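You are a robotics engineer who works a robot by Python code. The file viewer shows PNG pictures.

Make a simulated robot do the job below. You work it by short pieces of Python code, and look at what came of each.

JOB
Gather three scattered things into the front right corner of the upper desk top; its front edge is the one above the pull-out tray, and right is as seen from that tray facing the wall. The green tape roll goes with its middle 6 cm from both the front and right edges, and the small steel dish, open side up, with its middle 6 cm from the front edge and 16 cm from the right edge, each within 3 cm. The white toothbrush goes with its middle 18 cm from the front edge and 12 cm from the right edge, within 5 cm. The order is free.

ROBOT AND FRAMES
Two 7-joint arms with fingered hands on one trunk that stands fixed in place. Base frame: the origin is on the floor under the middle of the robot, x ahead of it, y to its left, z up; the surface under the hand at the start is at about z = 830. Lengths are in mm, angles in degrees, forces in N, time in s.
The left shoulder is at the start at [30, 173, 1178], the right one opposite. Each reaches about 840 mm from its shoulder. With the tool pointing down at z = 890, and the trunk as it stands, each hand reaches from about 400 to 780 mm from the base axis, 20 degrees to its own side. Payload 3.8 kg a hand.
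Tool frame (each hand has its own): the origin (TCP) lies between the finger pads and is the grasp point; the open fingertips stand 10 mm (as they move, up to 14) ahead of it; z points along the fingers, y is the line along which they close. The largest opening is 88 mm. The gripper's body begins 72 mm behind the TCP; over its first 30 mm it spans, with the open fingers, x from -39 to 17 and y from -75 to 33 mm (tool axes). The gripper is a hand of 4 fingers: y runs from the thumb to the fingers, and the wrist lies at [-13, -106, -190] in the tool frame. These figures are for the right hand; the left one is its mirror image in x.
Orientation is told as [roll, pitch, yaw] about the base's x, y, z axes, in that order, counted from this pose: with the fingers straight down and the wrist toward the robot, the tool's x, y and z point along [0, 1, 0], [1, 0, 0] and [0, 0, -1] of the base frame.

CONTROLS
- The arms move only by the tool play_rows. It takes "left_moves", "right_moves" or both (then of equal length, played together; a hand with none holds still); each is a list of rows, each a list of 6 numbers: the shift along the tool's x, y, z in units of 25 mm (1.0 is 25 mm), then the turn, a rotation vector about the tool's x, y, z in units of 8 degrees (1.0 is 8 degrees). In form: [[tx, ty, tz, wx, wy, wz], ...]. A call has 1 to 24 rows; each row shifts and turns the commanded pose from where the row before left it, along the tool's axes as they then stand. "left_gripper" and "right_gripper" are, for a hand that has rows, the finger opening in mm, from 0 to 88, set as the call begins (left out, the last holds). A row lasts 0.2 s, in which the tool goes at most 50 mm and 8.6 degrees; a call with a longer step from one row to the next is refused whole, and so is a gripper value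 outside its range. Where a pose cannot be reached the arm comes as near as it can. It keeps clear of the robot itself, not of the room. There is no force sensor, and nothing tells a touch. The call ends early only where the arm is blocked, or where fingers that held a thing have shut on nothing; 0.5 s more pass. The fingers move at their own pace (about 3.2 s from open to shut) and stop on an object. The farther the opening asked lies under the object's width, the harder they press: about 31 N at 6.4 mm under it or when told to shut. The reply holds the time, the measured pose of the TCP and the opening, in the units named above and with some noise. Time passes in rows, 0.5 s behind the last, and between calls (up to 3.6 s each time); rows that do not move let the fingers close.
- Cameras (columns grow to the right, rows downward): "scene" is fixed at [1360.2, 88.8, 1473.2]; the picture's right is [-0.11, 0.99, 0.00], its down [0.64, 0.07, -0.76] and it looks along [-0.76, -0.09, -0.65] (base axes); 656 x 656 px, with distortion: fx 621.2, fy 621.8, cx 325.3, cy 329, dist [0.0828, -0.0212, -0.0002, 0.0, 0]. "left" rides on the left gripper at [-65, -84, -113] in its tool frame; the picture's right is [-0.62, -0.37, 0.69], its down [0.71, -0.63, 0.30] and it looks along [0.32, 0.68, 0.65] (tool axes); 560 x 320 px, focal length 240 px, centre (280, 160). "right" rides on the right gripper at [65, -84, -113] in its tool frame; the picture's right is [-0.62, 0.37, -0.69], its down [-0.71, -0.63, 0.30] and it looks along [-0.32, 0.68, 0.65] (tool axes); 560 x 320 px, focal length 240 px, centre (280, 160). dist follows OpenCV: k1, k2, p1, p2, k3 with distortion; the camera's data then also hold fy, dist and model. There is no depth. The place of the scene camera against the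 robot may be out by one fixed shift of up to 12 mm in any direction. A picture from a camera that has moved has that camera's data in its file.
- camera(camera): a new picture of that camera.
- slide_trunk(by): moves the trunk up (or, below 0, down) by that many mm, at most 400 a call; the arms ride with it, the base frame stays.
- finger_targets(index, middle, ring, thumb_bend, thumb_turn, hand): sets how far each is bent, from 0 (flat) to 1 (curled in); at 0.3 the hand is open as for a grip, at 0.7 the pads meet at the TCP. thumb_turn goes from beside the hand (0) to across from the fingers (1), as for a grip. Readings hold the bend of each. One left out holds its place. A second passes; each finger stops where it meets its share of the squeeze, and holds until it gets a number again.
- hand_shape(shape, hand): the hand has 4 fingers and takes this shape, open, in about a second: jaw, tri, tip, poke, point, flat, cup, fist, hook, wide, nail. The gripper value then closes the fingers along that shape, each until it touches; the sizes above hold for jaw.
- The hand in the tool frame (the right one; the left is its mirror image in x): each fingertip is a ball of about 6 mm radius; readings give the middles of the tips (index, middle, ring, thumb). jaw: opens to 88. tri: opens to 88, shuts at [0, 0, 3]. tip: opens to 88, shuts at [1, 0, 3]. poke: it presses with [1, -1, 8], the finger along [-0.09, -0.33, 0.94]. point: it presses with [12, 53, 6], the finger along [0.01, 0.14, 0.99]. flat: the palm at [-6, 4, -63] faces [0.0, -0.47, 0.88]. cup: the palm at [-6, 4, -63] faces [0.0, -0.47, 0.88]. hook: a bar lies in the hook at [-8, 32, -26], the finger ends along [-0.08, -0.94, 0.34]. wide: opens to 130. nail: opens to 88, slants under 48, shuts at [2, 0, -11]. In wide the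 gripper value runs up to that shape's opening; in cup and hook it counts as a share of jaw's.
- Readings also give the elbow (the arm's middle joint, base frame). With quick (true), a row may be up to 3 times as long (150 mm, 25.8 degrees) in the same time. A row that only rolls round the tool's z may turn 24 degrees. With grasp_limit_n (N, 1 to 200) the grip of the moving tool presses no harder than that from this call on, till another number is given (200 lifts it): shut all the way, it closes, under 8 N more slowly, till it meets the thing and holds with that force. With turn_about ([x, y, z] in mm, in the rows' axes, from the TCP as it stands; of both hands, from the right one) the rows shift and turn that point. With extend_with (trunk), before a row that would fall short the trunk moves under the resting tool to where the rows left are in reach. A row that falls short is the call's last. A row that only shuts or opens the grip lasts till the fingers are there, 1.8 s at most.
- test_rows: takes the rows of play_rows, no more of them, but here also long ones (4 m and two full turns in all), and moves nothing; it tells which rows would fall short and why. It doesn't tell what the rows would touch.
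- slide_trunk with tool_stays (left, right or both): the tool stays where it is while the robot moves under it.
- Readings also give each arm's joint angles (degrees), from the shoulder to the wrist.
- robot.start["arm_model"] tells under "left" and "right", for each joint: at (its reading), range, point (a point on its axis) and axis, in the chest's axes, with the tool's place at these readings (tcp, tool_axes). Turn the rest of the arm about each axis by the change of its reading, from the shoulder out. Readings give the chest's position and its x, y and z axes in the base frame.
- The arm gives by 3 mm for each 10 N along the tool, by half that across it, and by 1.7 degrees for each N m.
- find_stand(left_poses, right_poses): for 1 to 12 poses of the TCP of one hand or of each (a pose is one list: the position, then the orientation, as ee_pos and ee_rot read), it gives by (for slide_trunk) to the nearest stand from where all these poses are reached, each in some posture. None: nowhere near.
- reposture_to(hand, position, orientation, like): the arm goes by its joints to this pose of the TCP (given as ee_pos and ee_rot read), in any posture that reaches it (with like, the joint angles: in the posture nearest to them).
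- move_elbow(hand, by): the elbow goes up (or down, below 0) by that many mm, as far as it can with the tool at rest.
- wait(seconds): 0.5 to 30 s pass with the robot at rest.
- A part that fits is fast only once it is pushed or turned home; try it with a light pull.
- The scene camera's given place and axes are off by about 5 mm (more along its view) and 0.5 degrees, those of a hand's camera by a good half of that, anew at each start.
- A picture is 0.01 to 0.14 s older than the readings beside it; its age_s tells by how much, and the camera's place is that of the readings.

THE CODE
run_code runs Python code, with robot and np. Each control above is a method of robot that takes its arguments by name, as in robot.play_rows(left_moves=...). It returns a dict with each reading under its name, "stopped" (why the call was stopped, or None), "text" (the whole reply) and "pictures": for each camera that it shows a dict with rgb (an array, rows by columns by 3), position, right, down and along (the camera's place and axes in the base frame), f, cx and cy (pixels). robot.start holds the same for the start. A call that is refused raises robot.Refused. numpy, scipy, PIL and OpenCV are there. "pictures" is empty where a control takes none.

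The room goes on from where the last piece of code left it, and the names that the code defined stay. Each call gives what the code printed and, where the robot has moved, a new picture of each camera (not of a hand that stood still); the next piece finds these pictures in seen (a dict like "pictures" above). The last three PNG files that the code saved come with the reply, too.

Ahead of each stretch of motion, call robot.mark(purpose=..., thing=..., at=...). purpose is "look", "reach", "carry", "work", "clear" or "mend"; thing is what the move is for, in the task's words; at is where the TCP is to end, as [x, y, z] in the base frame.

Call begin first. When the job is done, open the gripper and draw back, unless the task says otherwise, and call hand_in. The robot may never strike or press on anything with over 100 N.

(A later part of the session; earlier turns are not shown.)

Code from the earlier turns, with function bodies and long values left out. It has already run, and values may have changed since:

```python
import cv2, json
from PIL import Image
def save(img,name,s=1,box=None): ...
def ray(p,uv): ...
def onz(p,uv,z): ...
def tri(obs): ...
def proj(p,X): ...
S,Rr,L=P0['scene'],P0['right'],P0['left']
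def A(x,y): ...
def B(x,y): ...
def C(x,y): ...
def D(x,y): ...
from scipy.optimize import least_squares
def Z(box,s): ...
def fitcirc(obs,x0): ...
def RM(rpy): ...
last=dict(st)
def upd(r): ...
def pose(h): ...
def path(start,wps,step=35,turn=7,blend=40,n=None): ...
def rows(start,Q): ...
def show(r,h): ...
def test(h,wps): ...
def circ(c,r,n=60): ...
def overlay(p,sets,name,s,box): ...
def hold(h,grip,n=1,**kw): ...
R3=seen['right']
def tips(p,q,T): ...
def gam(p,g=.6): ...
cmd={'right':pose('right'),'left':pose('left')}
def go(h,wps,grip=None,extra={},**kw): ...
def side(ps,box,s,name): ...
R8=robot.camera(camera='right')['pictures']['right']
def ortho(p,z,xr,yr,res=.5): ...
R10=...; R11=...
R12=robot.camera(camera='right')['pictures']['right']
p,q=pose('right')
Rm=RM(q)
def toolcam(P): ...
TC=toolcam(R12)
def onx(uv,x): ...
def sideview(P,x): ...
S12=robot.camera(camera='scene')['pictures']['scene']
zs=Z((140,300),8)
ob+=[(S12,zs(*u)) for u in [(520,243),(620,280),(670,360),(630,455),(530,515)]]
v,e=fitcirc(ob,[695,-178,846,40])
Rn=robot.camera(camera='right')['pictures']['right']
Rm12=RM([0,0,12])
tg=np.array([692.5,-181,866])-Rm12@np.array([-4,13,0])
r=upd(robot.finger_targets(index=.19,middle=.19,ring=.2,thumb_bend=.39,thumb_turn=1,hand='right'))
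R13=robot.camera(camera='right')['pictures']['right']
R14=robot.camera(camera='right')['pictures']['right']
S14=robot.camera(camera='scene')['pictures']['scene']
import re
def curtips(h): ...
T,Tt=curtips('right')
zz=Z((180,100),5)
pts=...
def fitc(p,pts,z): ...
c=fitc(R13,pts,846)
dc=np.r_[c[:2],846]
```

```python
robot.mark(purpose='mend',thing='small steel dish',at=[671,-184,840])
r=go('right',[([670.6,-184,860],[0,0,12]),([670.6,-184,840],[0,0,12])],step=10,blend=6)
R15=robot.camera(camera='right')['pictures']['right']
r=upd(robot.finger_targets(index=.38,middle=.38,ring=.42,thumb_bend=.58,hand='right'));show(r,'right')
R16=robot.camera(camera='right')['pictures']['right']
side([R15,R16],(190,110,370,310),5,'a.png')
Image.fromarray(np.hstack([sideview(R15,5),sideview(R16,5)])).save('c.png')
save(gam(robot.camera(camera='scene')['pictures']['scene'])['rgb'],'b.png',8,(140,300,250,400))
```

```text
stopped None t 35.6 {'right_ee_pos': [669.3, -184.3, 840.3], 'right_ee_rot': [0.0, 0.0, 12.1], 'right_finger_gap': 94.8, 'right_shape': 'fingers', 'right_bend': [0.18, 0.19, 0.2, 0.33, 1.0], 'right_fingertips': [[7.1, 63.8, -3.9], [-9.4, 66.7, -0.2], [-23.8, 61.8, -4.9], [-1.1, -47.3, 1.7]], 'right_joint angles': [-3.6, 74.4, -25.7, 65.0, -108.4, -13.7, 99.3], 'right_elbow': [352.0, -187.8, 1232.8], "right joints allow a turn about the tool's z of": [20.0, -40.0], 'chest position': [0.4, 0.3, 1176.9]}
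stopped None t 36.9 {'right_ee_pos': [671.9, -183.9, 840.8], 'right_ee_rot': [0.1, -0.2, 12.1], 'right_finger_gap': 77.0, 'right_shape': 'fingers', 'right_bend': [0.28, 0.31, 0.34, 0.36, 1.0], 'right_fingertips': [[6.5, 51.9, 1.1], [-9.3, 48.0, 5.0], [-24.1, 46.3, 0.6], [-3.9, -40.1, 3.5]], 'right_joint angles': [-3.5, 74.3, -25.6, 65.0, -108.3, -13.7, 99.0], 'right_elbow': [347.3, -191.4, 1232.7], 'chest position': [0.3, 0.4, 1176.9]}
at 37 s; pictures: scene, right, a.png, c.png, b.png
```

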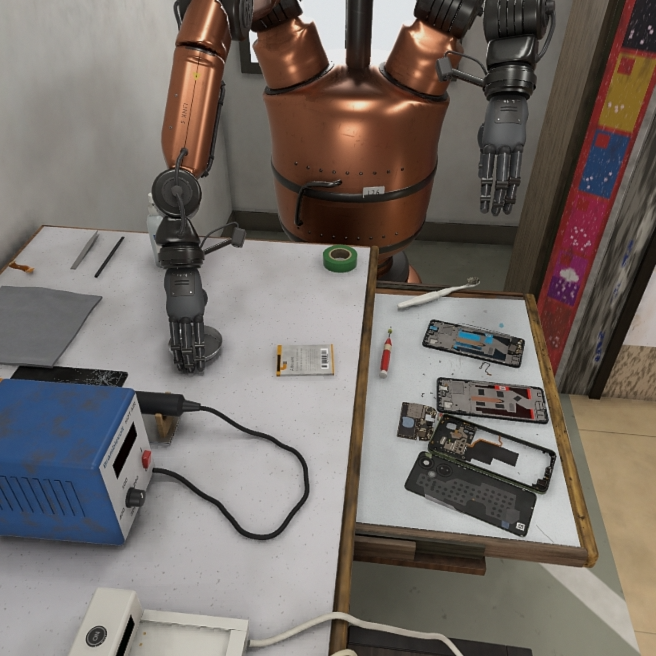

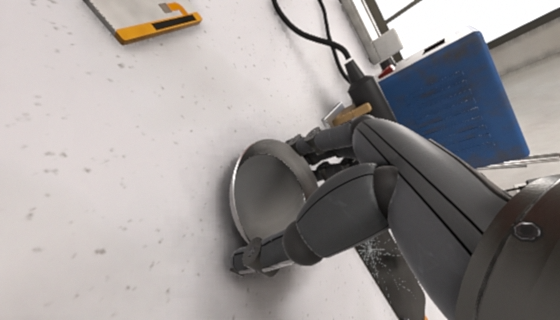

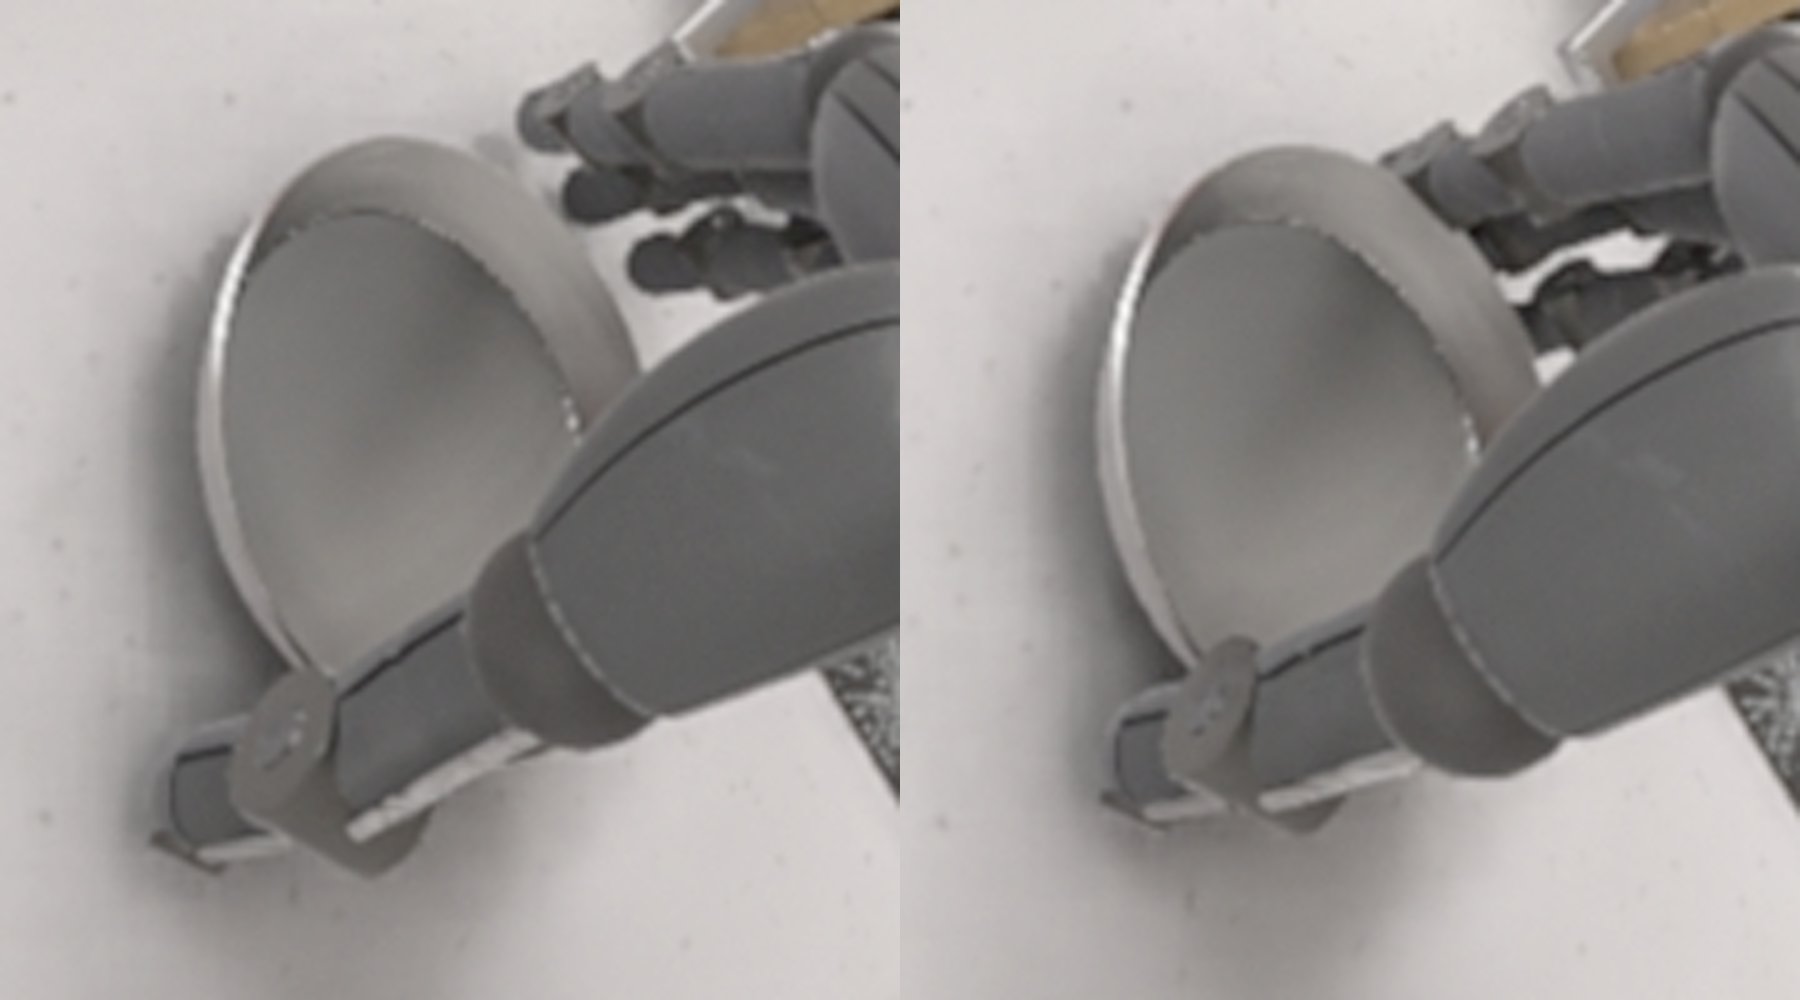

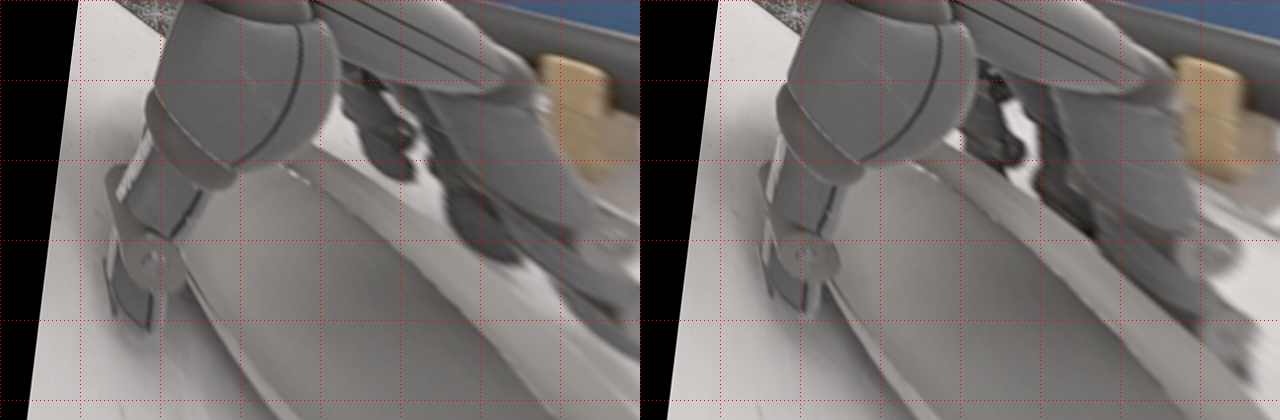

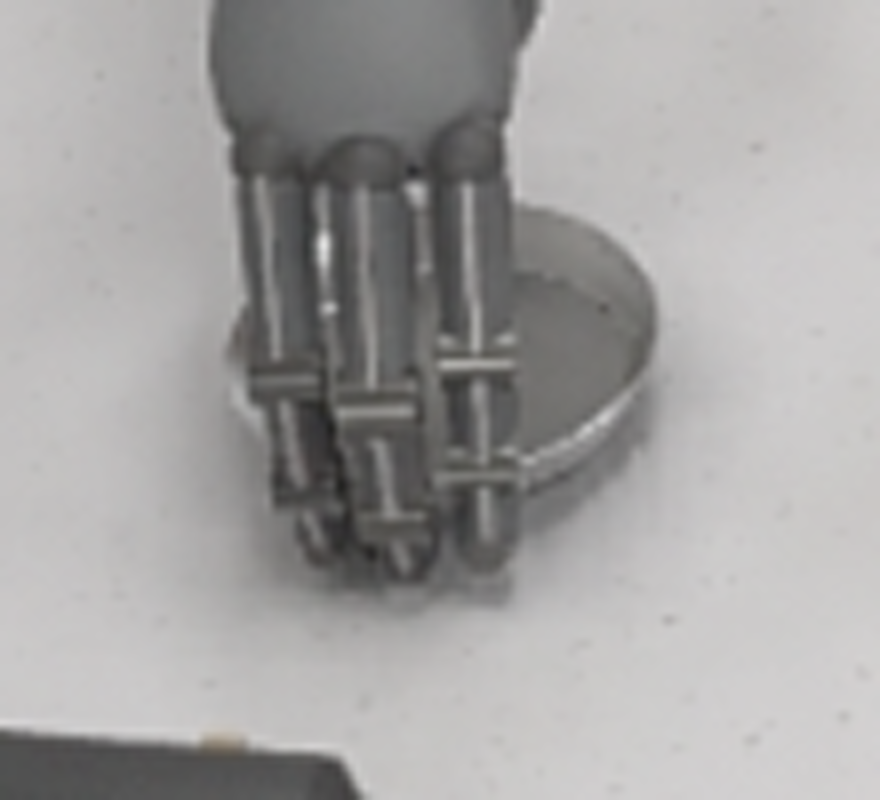

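```python
r=upd(robot.wait(seconds=0.7));show(r,'right')
R17=robot.camera(camera='right')['pictures']['right']
robot.mark(purpose='carry',thing='small steel dish',at=[509,12,840])
r=go('right',[([670,-183.5,853],[0,0,12])],step=8)
R18=robot.camera(camera='right')['pictures']['right']
side([R17,R18],(190,110,370,310),5,'a.png')
Image.fromarray(np.hstack([sideview(R17,5),sideview(R18,5)])).save('c.png')
save(gam(robot.camera(camera='scene')['pictures']['scene'])['rgb'],'b.png',8,(140,300,250,400))
```

```text
stopped None t 37.6 {'right_ee_pos': [672.0, -184.1, 840.8], 'right_ee_rot': [0.1, -0.2, 12.0], 'right_finger_gap': 77.0, 'right_shape': 'fingers', 'right_bend': [0.28, 0.32, 0.36, 0.37, 1.0], 'right_fingertips': [[6.5, 51.9, 1.1], [-9.6, 47.2, 4.8], [-24.3, 43.6, 1.4], [-6.5, -39.9, 2.9]], 'right_joint angles': [-3.5, 74.3, -25.5, 65.0, -108.3, -13.6, 99.0], 'right_elbow': [347.3, -191.4, 1232.7], 'chest position': [0.3, 0.4, 1176.9]}
stopped None t 39.0 {'right_ee_pos': [671.9, -183.1, 853.6], 'right_ee_rot': [0.1, 0.2, 12.1], 'right_finger_gap': 75.8, 'right_shape': 'fingers', 'right_bend': [0.28, 0.33, 0.37, 0.39, 1.0], 'right_fingertips': [[6.5, 51.9, 1.1], [-8.9, 45.7, 4.5], [-23.0, 43.0, -0.2], [-5.4, -38.9, 3.0]], 'right_joint angles': [-5.0, 72.7, -27.0, 66.6, -108.7, -14.5, 100.4], 'right_elbow': [349.2, -183.9, 1244.3], "right joints allow a turn about the tool's z of": [20.0, -40.0], 'chest position': [0.5, 0.3, 1176.9]}
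at 39 s; pictures: scene, right, a.png, c.png, b.png
```

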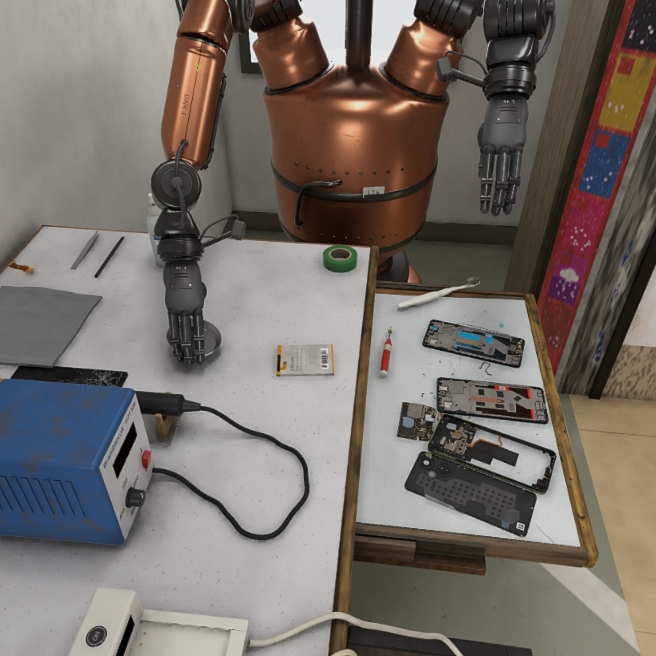

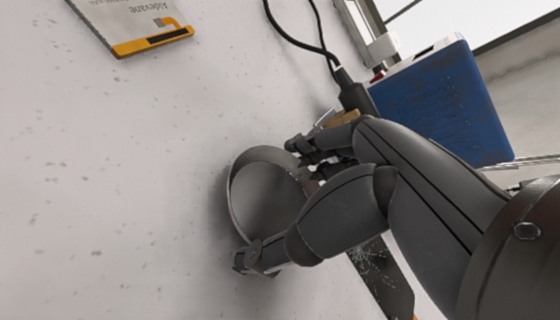

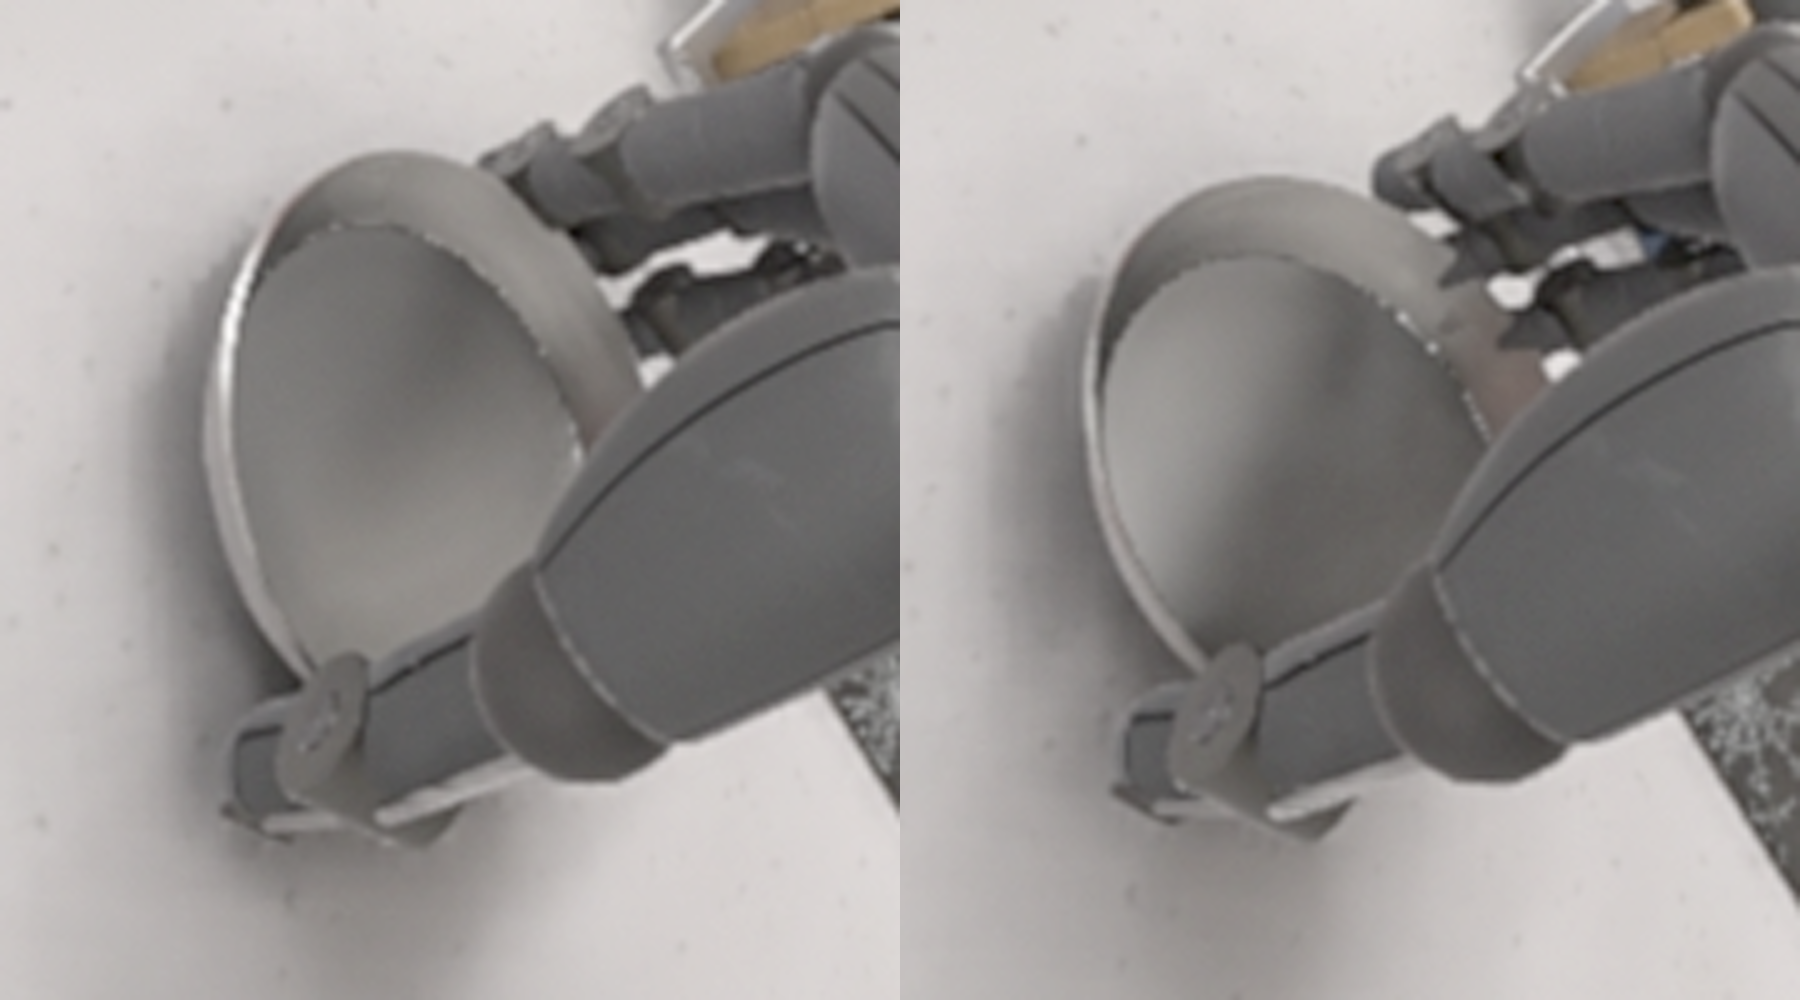

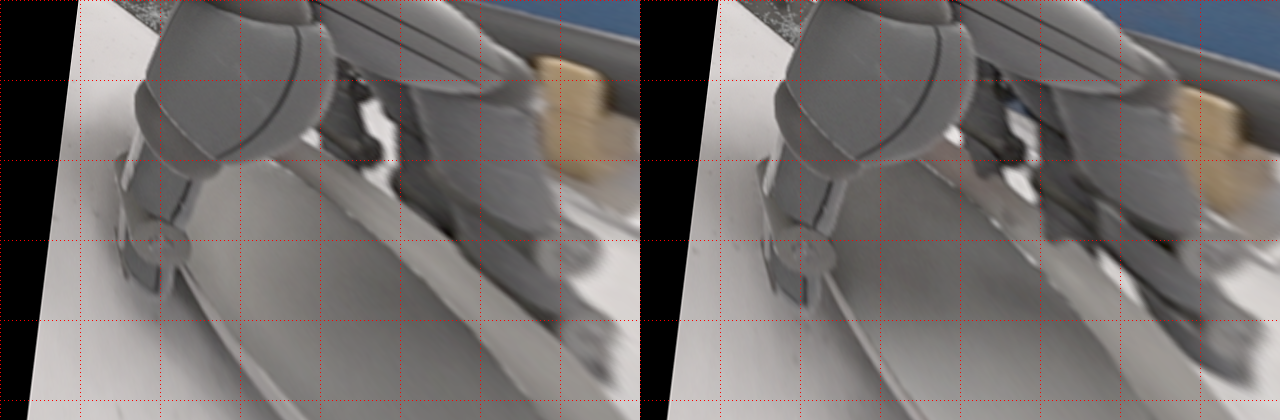

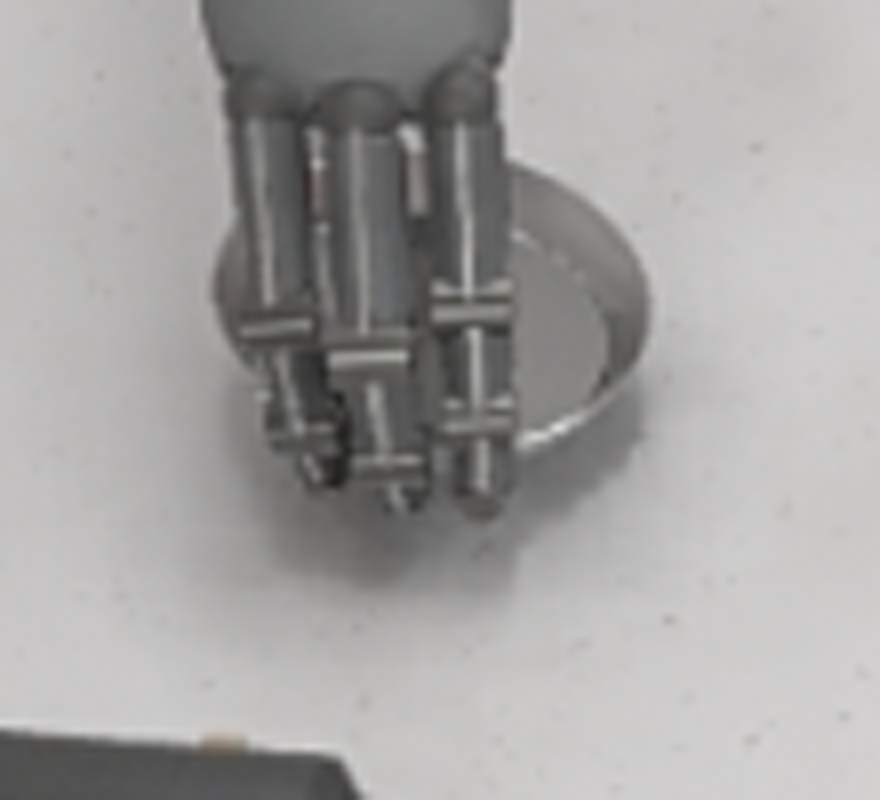

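```python
robot.mark(purpose='carry',thing='small steel dish',at=[512,15,841])
r=go('right',[([572,-125,854],[0,0,14]),([512,15,853],[0,0,18]),([512,15,840.5],[0,0,18])],step=26,blend=45,n=14)
R19=robot.camera(camera='right')['pictures']['right']
side([R18,R19],(190,110,370,310),5,'a.png')
save(gam(robot.camera(camera='scene')['pictures']['scene'])['rgb'],'b.png',8,(280,225,390,325))
```

```text
stopped None t 42.2 {'right_ee_pos': [512.8, 16.6, 841.6], 'right_ee_rot': [-0.1, 0.0, 18.0], 'right_finger_gap': 75.9, 'right_shape': 'fingers', 'right_bend': [0.28, 0.34, 0.37, 0.39, 1.0], 'right_fingertips': [[6.5, 51.9, 1.1], [-8.9, 45.7, 4.5], [-23.0, 43.0, -0.2], [-5.1, -38.4, 3.8]], 'right_joint angles': [11.2, 71.5, 28.6, 104.3, -138.1, 41.8, 101.8], 'right_elbow': [344.6, -236.8, 1227.6], "right joints allow a turn about the tool's z of": [140.0, -140.0], 'chest position': [0.3, 0.4, 1176.9]}
at 42 s; pictures: scene, right, a.png, b.png
```

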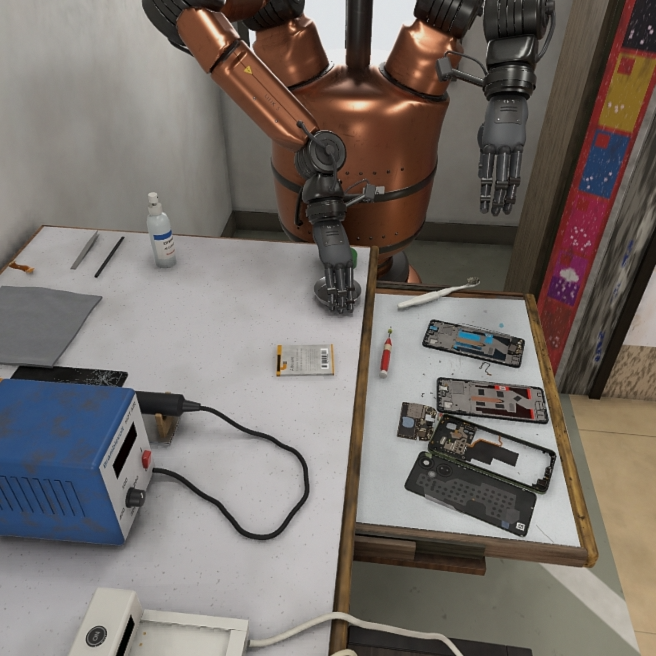

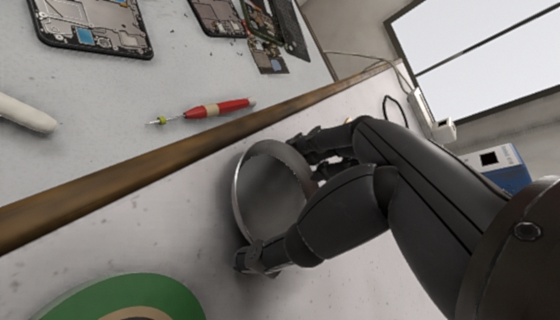

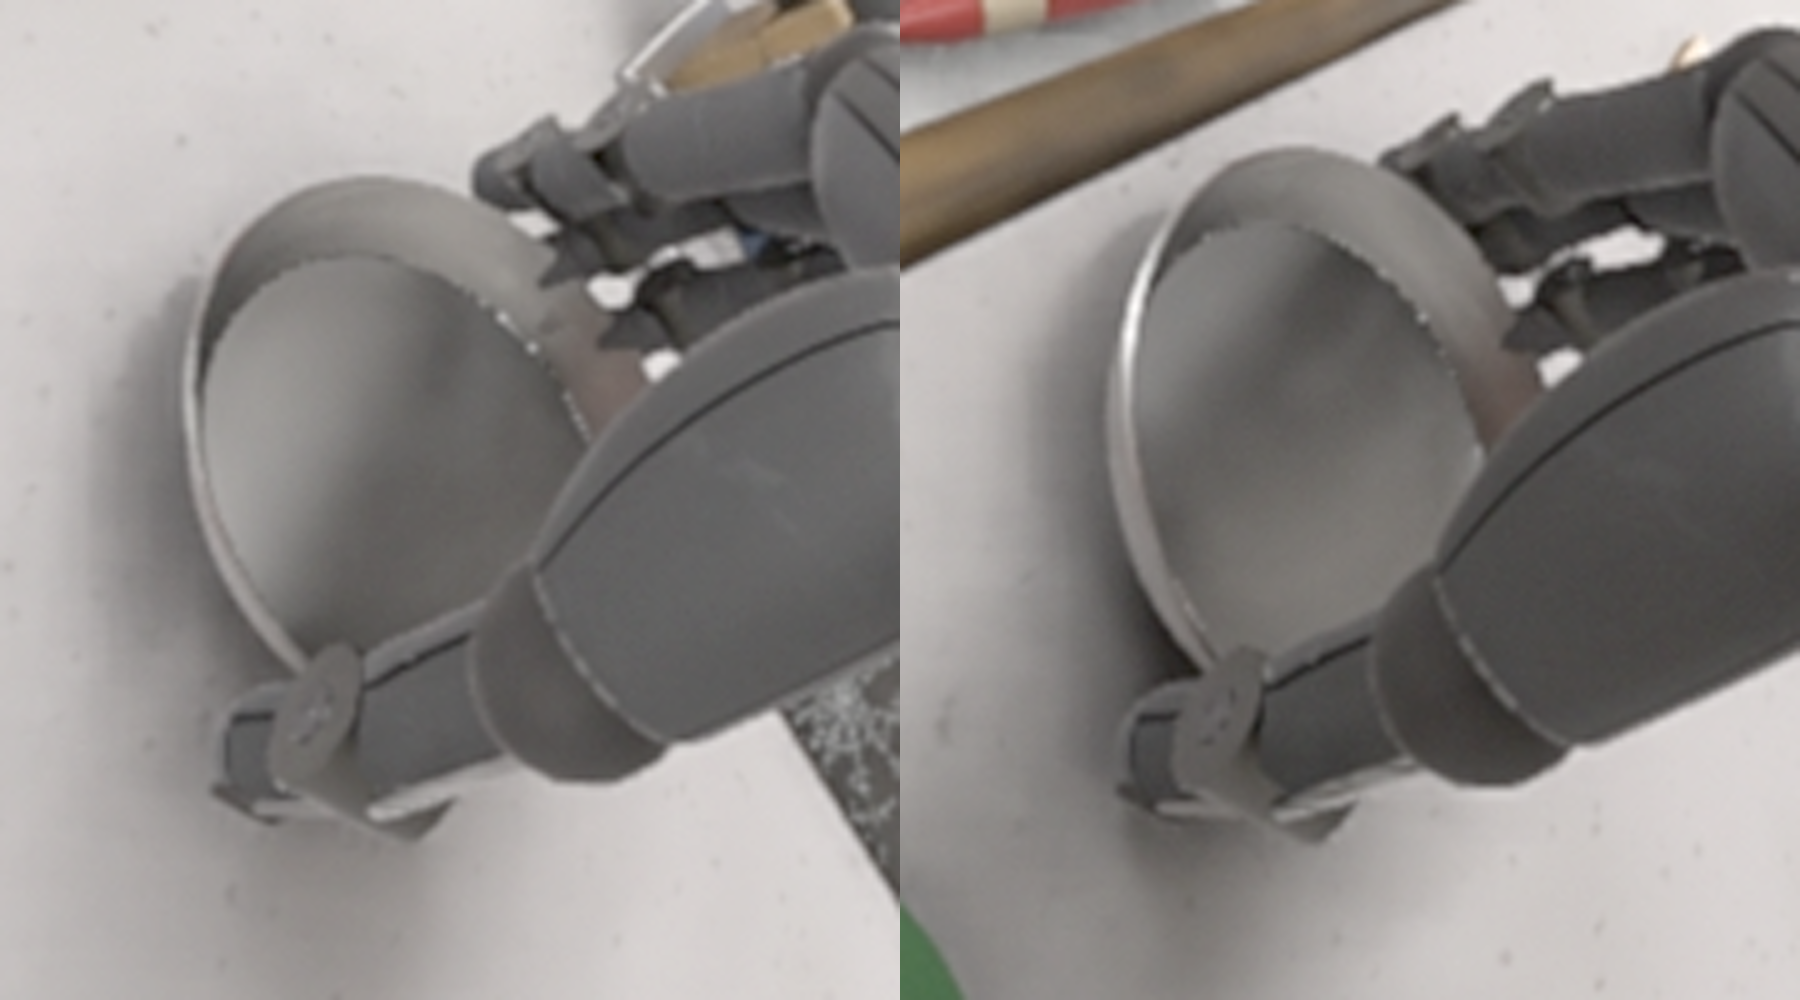

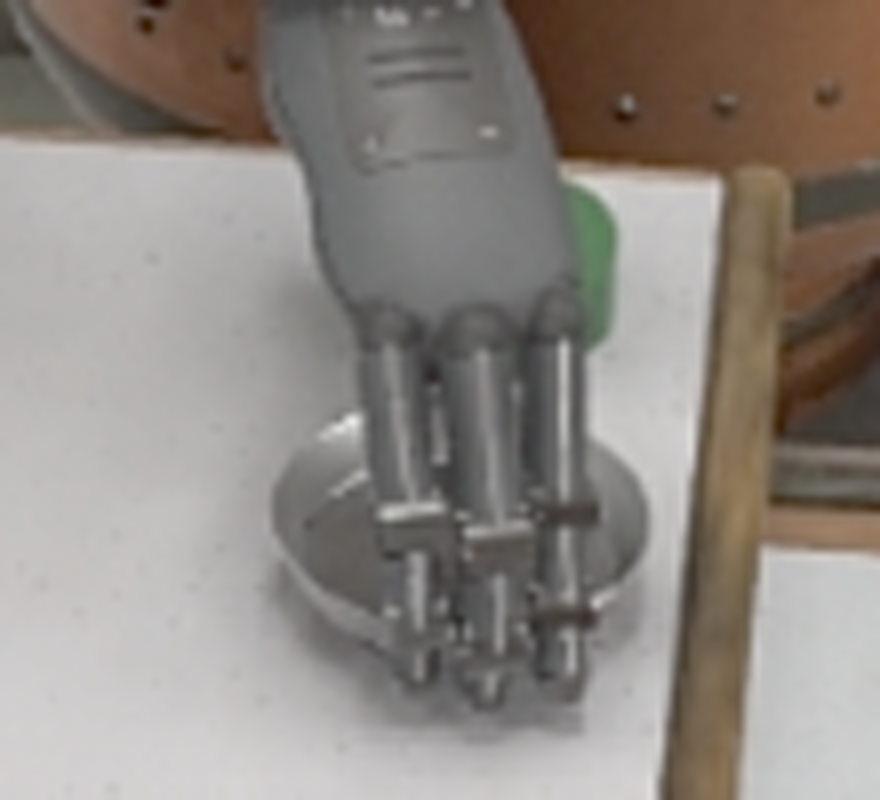

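```python
robot.mark(purpose='clear',thing='small steel dish',at=[470,-230,1080])
r=upd(robot.finger_targets(index=.17,middle=.17,ring=.17,thumb_bend=.32,hand='right'));show(r,'right')
z3=Z((0,0),3);za=Z((385,260),10)
print('tail',tri([(S,za(128,458)),(R8,z3(558,268))]),tri([(S,za(128,458)),(R19,(56,126))]))
print('step',tri([(S,za(535,340)),(R8,z3(198,60))]))
print('thin',tri([(S,za(275,418)),(R8,z3(432,203))]))
for uv in [z3(240,135),z3(450,435),z3(100,60),z3(375,470)]:
    print([onz(R8,uv,z).round(0) for z in(758,765,770)])
for uv in [za(700,378),za(700,345),za(700,322),za(700,300),za(200,352),za(200,300)]:
    print([onz(S,uv,z).round(0) for z in(758,765,770)])
save(gam(R8,.8)['rgb'],'a.png',6,(0,0,210,170))
Image.fromarray(np.hstack([ortho(S,768,(330,500),(90,310),.3),ortho(R8,768,(330,500),(90,310),.3)])).save('b.png')
```

```text
stopped None t 43.4 {'right_ee_pos': [512.9, 16.4, 841.5], 'right_ee_rot': [-0.1, 0.0, 18.0], 'right_finger_gap': 94.0, 'right_shape': 'fingers', 'right_bend': [0.2, 0.19, 0.22, 0.33, 0.98], 'right_fingertips': [[6.9, 61.7, -3.7], [-9.3, 66.5, -0.7], [-23.9, 59.8, -3.6], [-0.6, -48.1, 2.1]], 'right_joint angles': [11.2, 71.5, 28.6, 104.3, -138.1, 41.7, 101.8], 'right_elbow': [345.0, -241.4, 1230.6], 'chest position': [0.4, 0.3, 1176.9]}
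tail (array([456.2, 121.4, 770.6]), [1.5, 1.5]) (array([455.4, 120.7, 769.9]), [0.8, 0.8])
step (array([403.1, 195.5, 763.5]), [0.1, 0.1])
thin (array([434.5, 148.8, 766. ]), [2.0, 2.0])
[array([404., 180., 758.]), array([401., 175., 765.]), array([398., 172., 770.])]
[array([405.,  92., 758.]), array([402.,  90., 765.]), array([400.,  89., 770.])]
[array([387., 200., 758.]), array([384., 194., 765.]), array([382., 191., 770.])]
[array([385.,  91., 758.]), array([382.,  89., 765.]), array([380.,  88., 770.])]
[array([404., 227., 758.]), array([414., 225., 765.]), array([420., 224., 770.])]
[array([394., 227., 758.]), array([403., 226., 765.]), array([410., 225., 770.])]
[array([387., 227., 758.]), array([396., 226., 765.]), array([403., 225., 770.])]
[array([380., 228., 758.]), array([389., 226., 765.]), array([396., 225., 770.])]
[array([406., 133., 758.]), array([416., 133., 765.]), array([422., 133., 770.])]
[array([390., 133., 758.]), array([399., 133., 765.]), array([406., 132., 770.])]
at 43 s; pictures: scene, right, a.png, b.png
```

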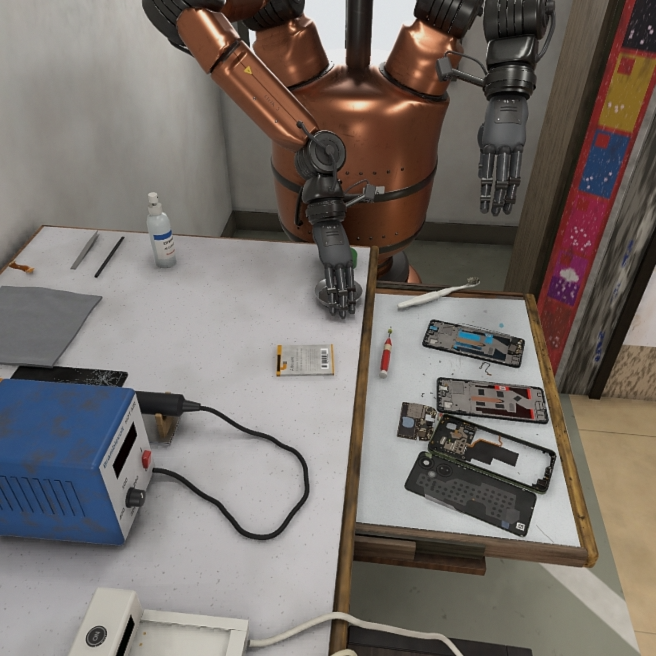

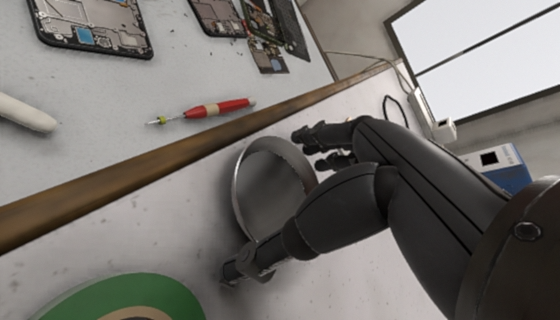

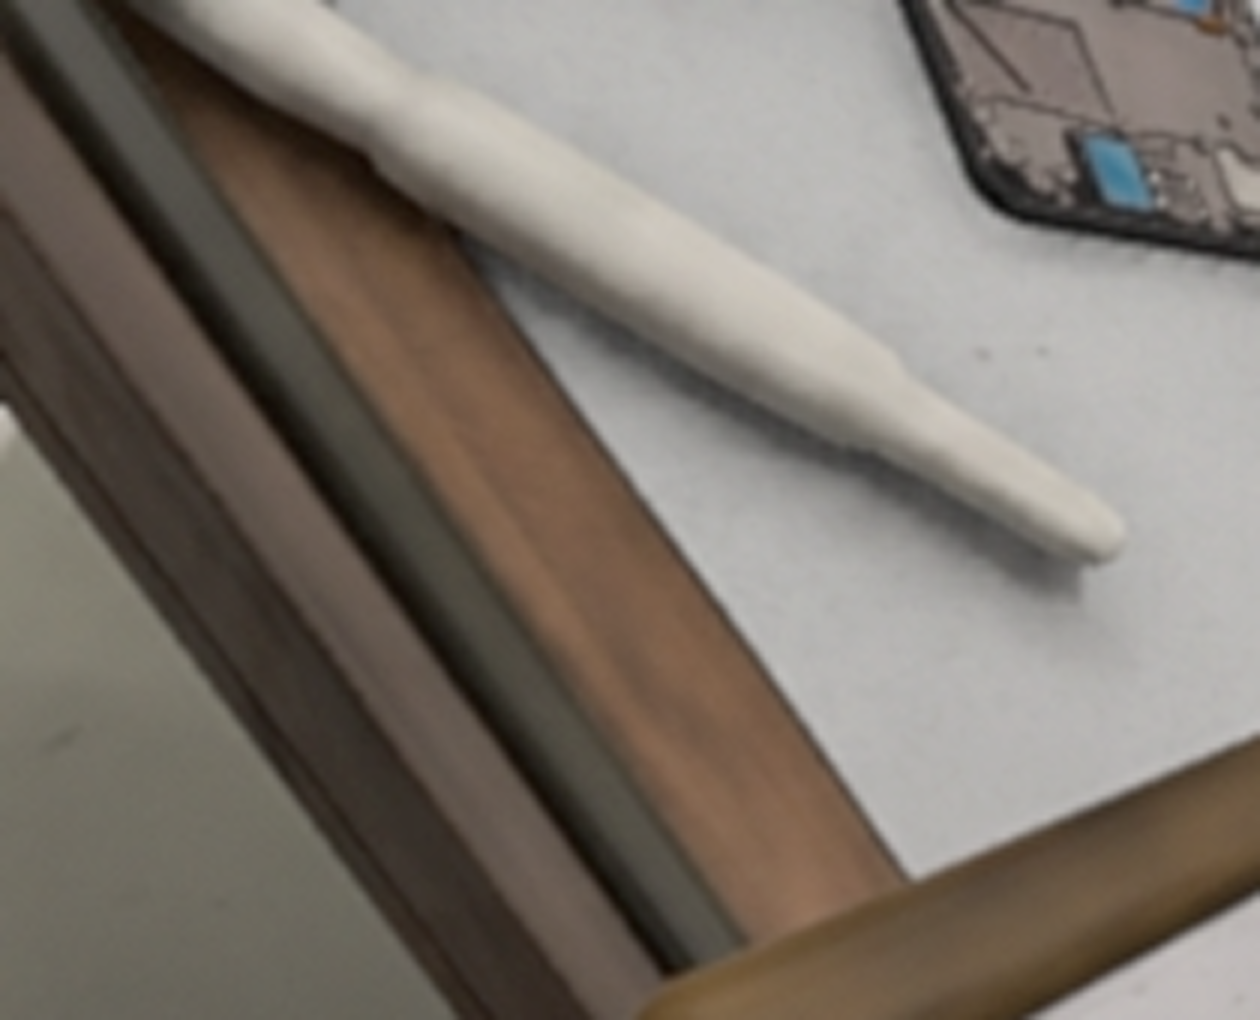

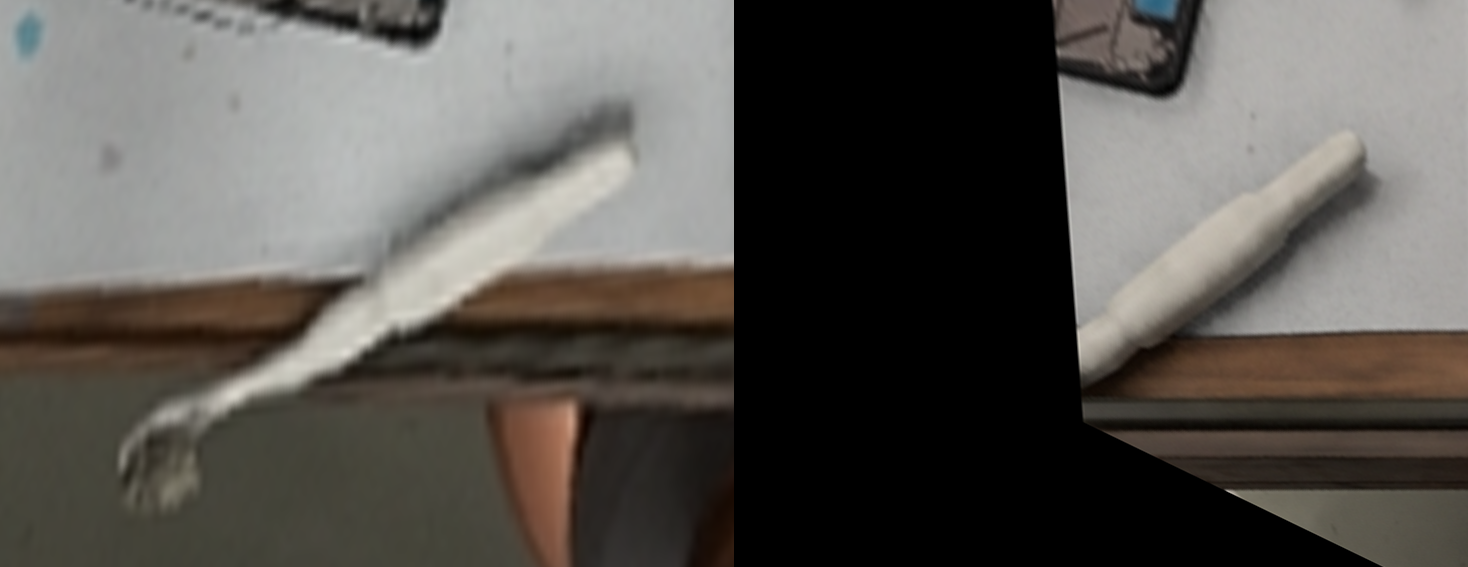

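```python
robot.mark(purpose='clear',thing='small steel dish',at=[450,-260,1080])
r=go('right',[([512,14,915],[0,0,18]),([480,-130,1030],[0,0,10]),([450,-260,1080],[0,0,5])],step=42,blend=45)
robot.mark(purpose='reach',thing='white toothbrush',at=[415,179,768])
r=upd(robot.hand_shape(shape='tri',hand='left'));show(r,'left')
cmd['left']=pose('left')
r=go('left',[([422,181,890],[0,0,33]),([415,179,815],[0,0,35])],grip=38,step=38,blend=60)
L1=robot.camera(camera='left')['pictures']['left']
save(gam(L1,.8)['rgb'],'a.png',3)
```

```text
stopped None t 46.2 {'right_ee_pos': [449.5, -260.1, 1081.1], 'right_ee_rot': [0.0, -0.1, 5.3], 'right_finger_gap': 94.8, 'right_shape': 'fingers', 'right_bend': [0.19, 0.17, 0.17, 0.33, 0.99], 'right_fingertips': [[6.6, 60.7, -3.4], [-9.1, 68.4, -2.0], [-24.8, 64.7, -5.5], [0.5, -48.3, 2.1]], 'right_joint angles': [40.3, 10.8, 30.5, 125.9, -66.2, 11.6, 37.8], 'right_elbow': [109.4, -320.3, 1452.0], "right joints allow a turn about the tool's z of": [0.0, 0.0], 'chest position': [0.3, 0.2, 1176.9]}
stopped None t 47.1 {'left_ee_pos': [560.1, 215.7, 1061.9], 'left_ee_rot': [0.0, 0.0, 0.0], 'left_finger_gap': 86.5, 'left_shape': 'tri', 'left_bend': [0.31, 0.3, 0.93, 0.3, 0.97], 'left_fingertips': [[-6.8, 48.5, 1.8], [7.3, 50.3, 2.5], [21.0, -5.9, -43.1], [0.0, -49.8, 1.0]], 'left_joint angles': [-11.2, 29.5, -18.9, 105.0, -33.8, 9.6, 22.6], 'left_elbow': [217.3, 241.4, 1436.8], 'chest position': [0.3, 0.3, 1176.9]}
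stopped None t 49.9 {'left_ee_pos': [415.7, 179.8, 815.9], 'left_ee_rot': [0.0, 0.0, 34.8], 'left_finger_gap': 38.5, 'left_shape': 'tri', 'left_bend': [0.53, 0.53, 0.95, 0.52, 1.0], 'left_fingertips': [[-7.3, 24.6, 2.7], [7.6, 24.1, 2.8], [21.1, -6.4, -46.8], [0.1, -25.5, 2.3]], 'left_joint angles': [-43.5, 81.6, -46.1, 127.2, 10.7, -29.3, 56.0], 'left_elbow': [282.9, -7.9, 1270.2], "left joints allow a turn about the tool's z of": [360.0, -190.0], 'chest position': [0.2, 0.2, 1176.6]}
at 50 s; pictures: scene, right, left, a.png
```

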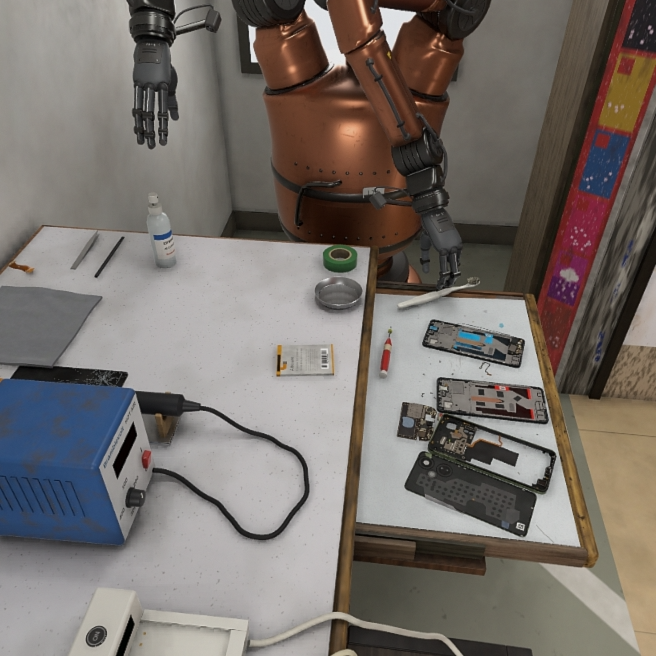

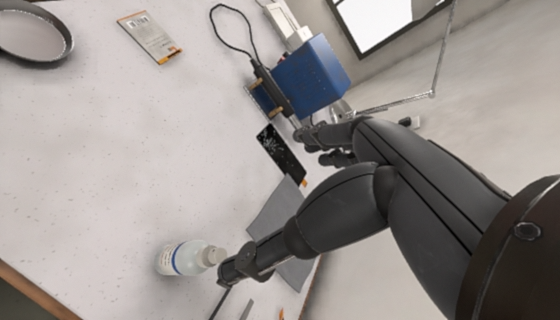

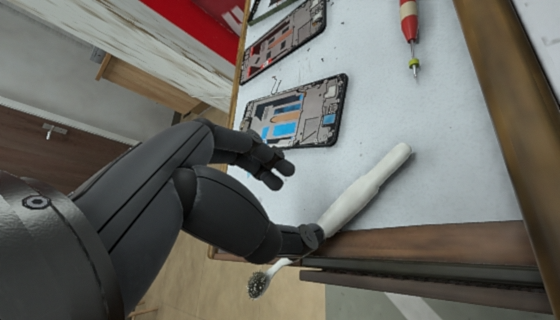

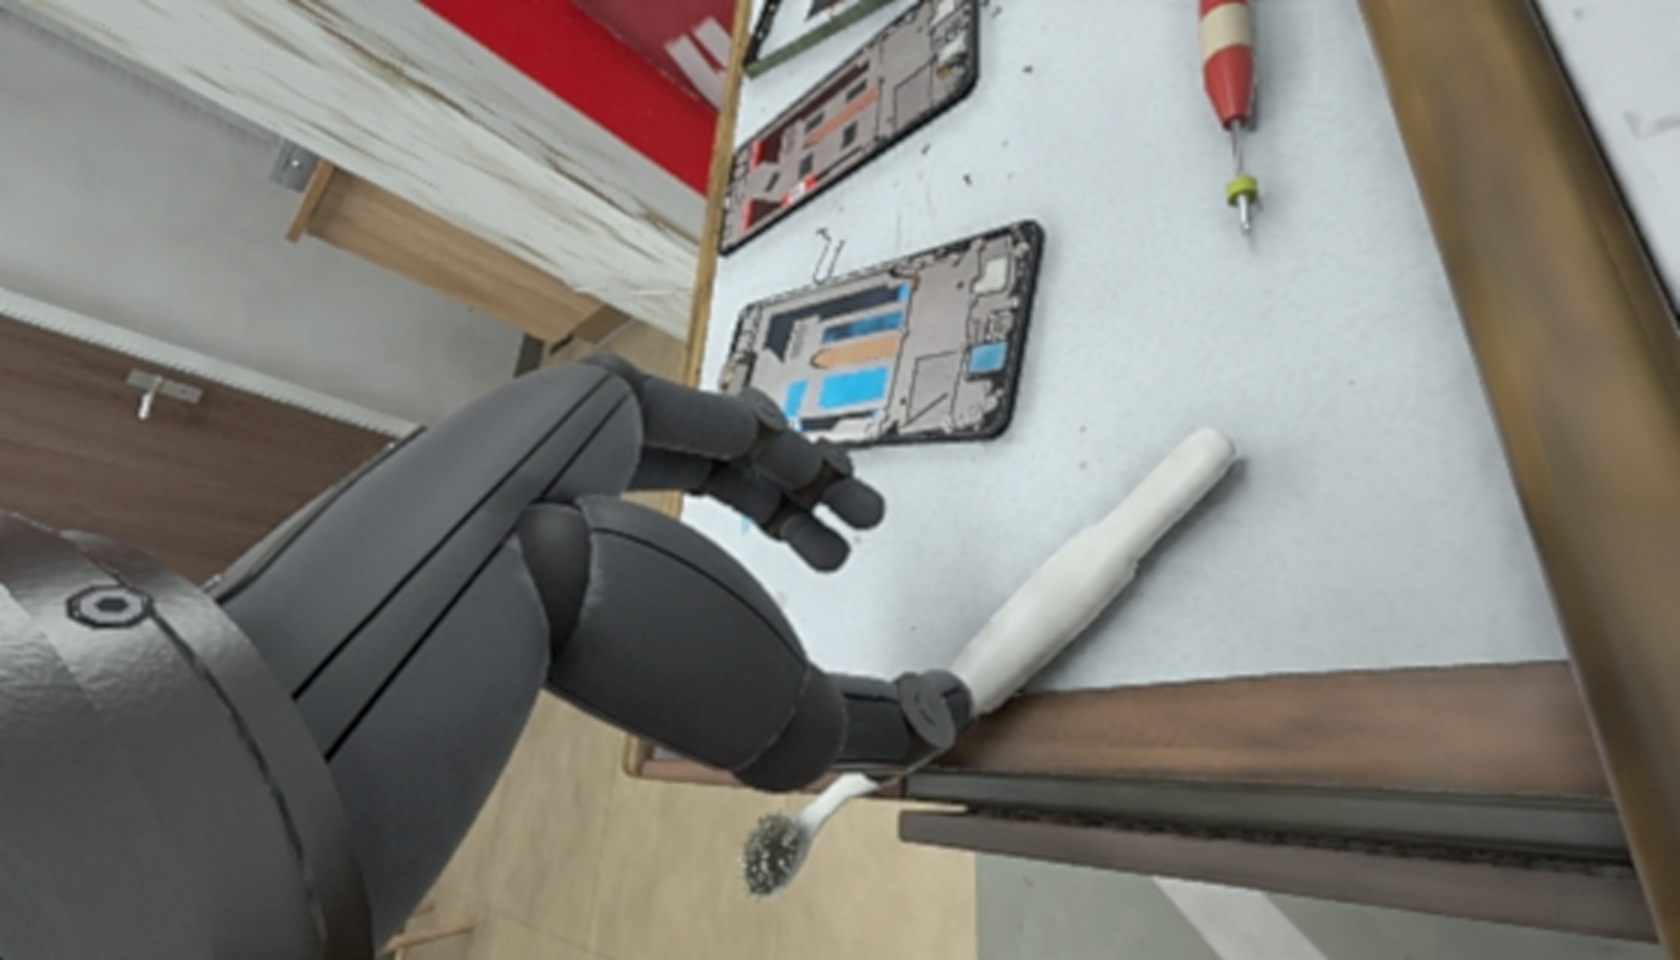

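```python
print('green',tri([(L,D(1001,467)),(L1,z3(1242,189))]),tri([(S,B(250,555)),(L1,z3(1242,189))]),tri([(R8,z3(711,269)),(L1,z3(1242,189))]))
print('screw',tri([(L,D(505,487)),(L1,z3(967,180))]),tri([(L,D(384,455)),(L1,z3(926,149))]),tri([(L,D(487,347)),(L1,z3(1028,69))]))
print('specks',tri([(L,D(1025,779)),(L1,z3(1083,428))]),tri([(L,D(1075,827)),(L1,z3(1082,465))]))
z6=Z((0,0),6)
print('specks R',tri([(L,D(1025,779)),(R8,z6(1043,351))]),tri([(L,D(1075,827)),(R8,z6(983,354))]))
print('tail',tri([(S,za(128,458)),(L1,z3(1223,438))]))
print('thin',tri([(S,za(275,418)),(L1,z3(1113,545))]))
print('head',tri([(S,za(885,200)),(L1,z3(771,852))]))
for z in(763,766,769):
    print(z,[onz(L1,z3(*u),z).round(1) for u in [(1113,545),(1050,615),(975,685),(1022,590),(1072,640)]])
im=np.hstack([ortho(S,765,(330,500),(90,310),.4),ortho(R8,765,(330,500),(90,310),.4),ortho(L1,765,(330,500),(90,310),.4)])
w=im.shape[1]//3
for k in range(3): cv2.circle(im,(int(k*w+(310-179)/.4),int((500-415)/.4)),3,(255,0,0),-1)
Image.fromarray(im).save('b.png')
test('left',[([415,179,768],[0,0,35]),([430,175,890],[0,0,30]),([470,0,895],[0,0,-20]),([462,-121,890],[0,0,-55]),([462,-121,839],[0,0,-55]),([462,-121,900],[0,0,-55]),([500,200,1050],[0,0,0])])
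```

```text
green (array([521.9, 105.6, 766.2]), [0.7, 0.7]) (array([522.8, 107.5, 764.7]), [0.9, 0.9]) (array([516.1, 106.9, 771.4]), [1.8, 1.8])
screw (array([584.2, 189.7, 760.7]), [0.9, 0.9]) (array([612.9, 209. , 760.3]), [0.7, 0.7]) (array([618.4, 163.4, 760.5]), [0.6, 0.6])
specks (array([473.2, 154.6, 760.3]), [0.6, 0.6]) (array([462.5, 155.3, 760.8]), [0.8, 0.8])
specks R (array([472.3, 156.1, 761.2]), [2.4, 2.4]) (array([461.7, 156.7, 761.5]), [2.4, 2.4])
tail (array([455.6, 119.4, 769.5]), [0.6, 0.6])
thin (array([436.6, 146.9, 766.6]), [0.2, 0.2])
head (array([359.1, 261.5, 768.3]), [1.1, 1.1])
763 [array([437.8, 148.7, 763. ]), array([422.5, 166.6, 763. ]), array([406.2, 189.6, 763. ]), array([429.9, 174.3, 763. ]), array([415.7, 161.1, 763. ])]
766 [array([436.8, 147.4, 766. ]), array([421.7, 165. , 766. ]), array([405.8, 187.6, 766. ]), array([429.1, 172.5, 766. ]), array([415.1, 159.6, 766. ])]
769 [array([435.8, 146.1, 769. ]), array([421. , 163.4, 769. ]), array([405.3, 185.6, 769. ]), array([428.2, 170.8, 769. ]), array([414.5, 158.1, 769. ])]
every row is in reach
left fingertips at the last pose, as now bent (base frame): [[525.0, 193.0, 1047.0], [523.0, 207.0, 1047.0], [493.0, 221.0, 1096.0], [473.0, 199.0, 1048.0]]
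at 50 s; pictures: scene, b.png
```

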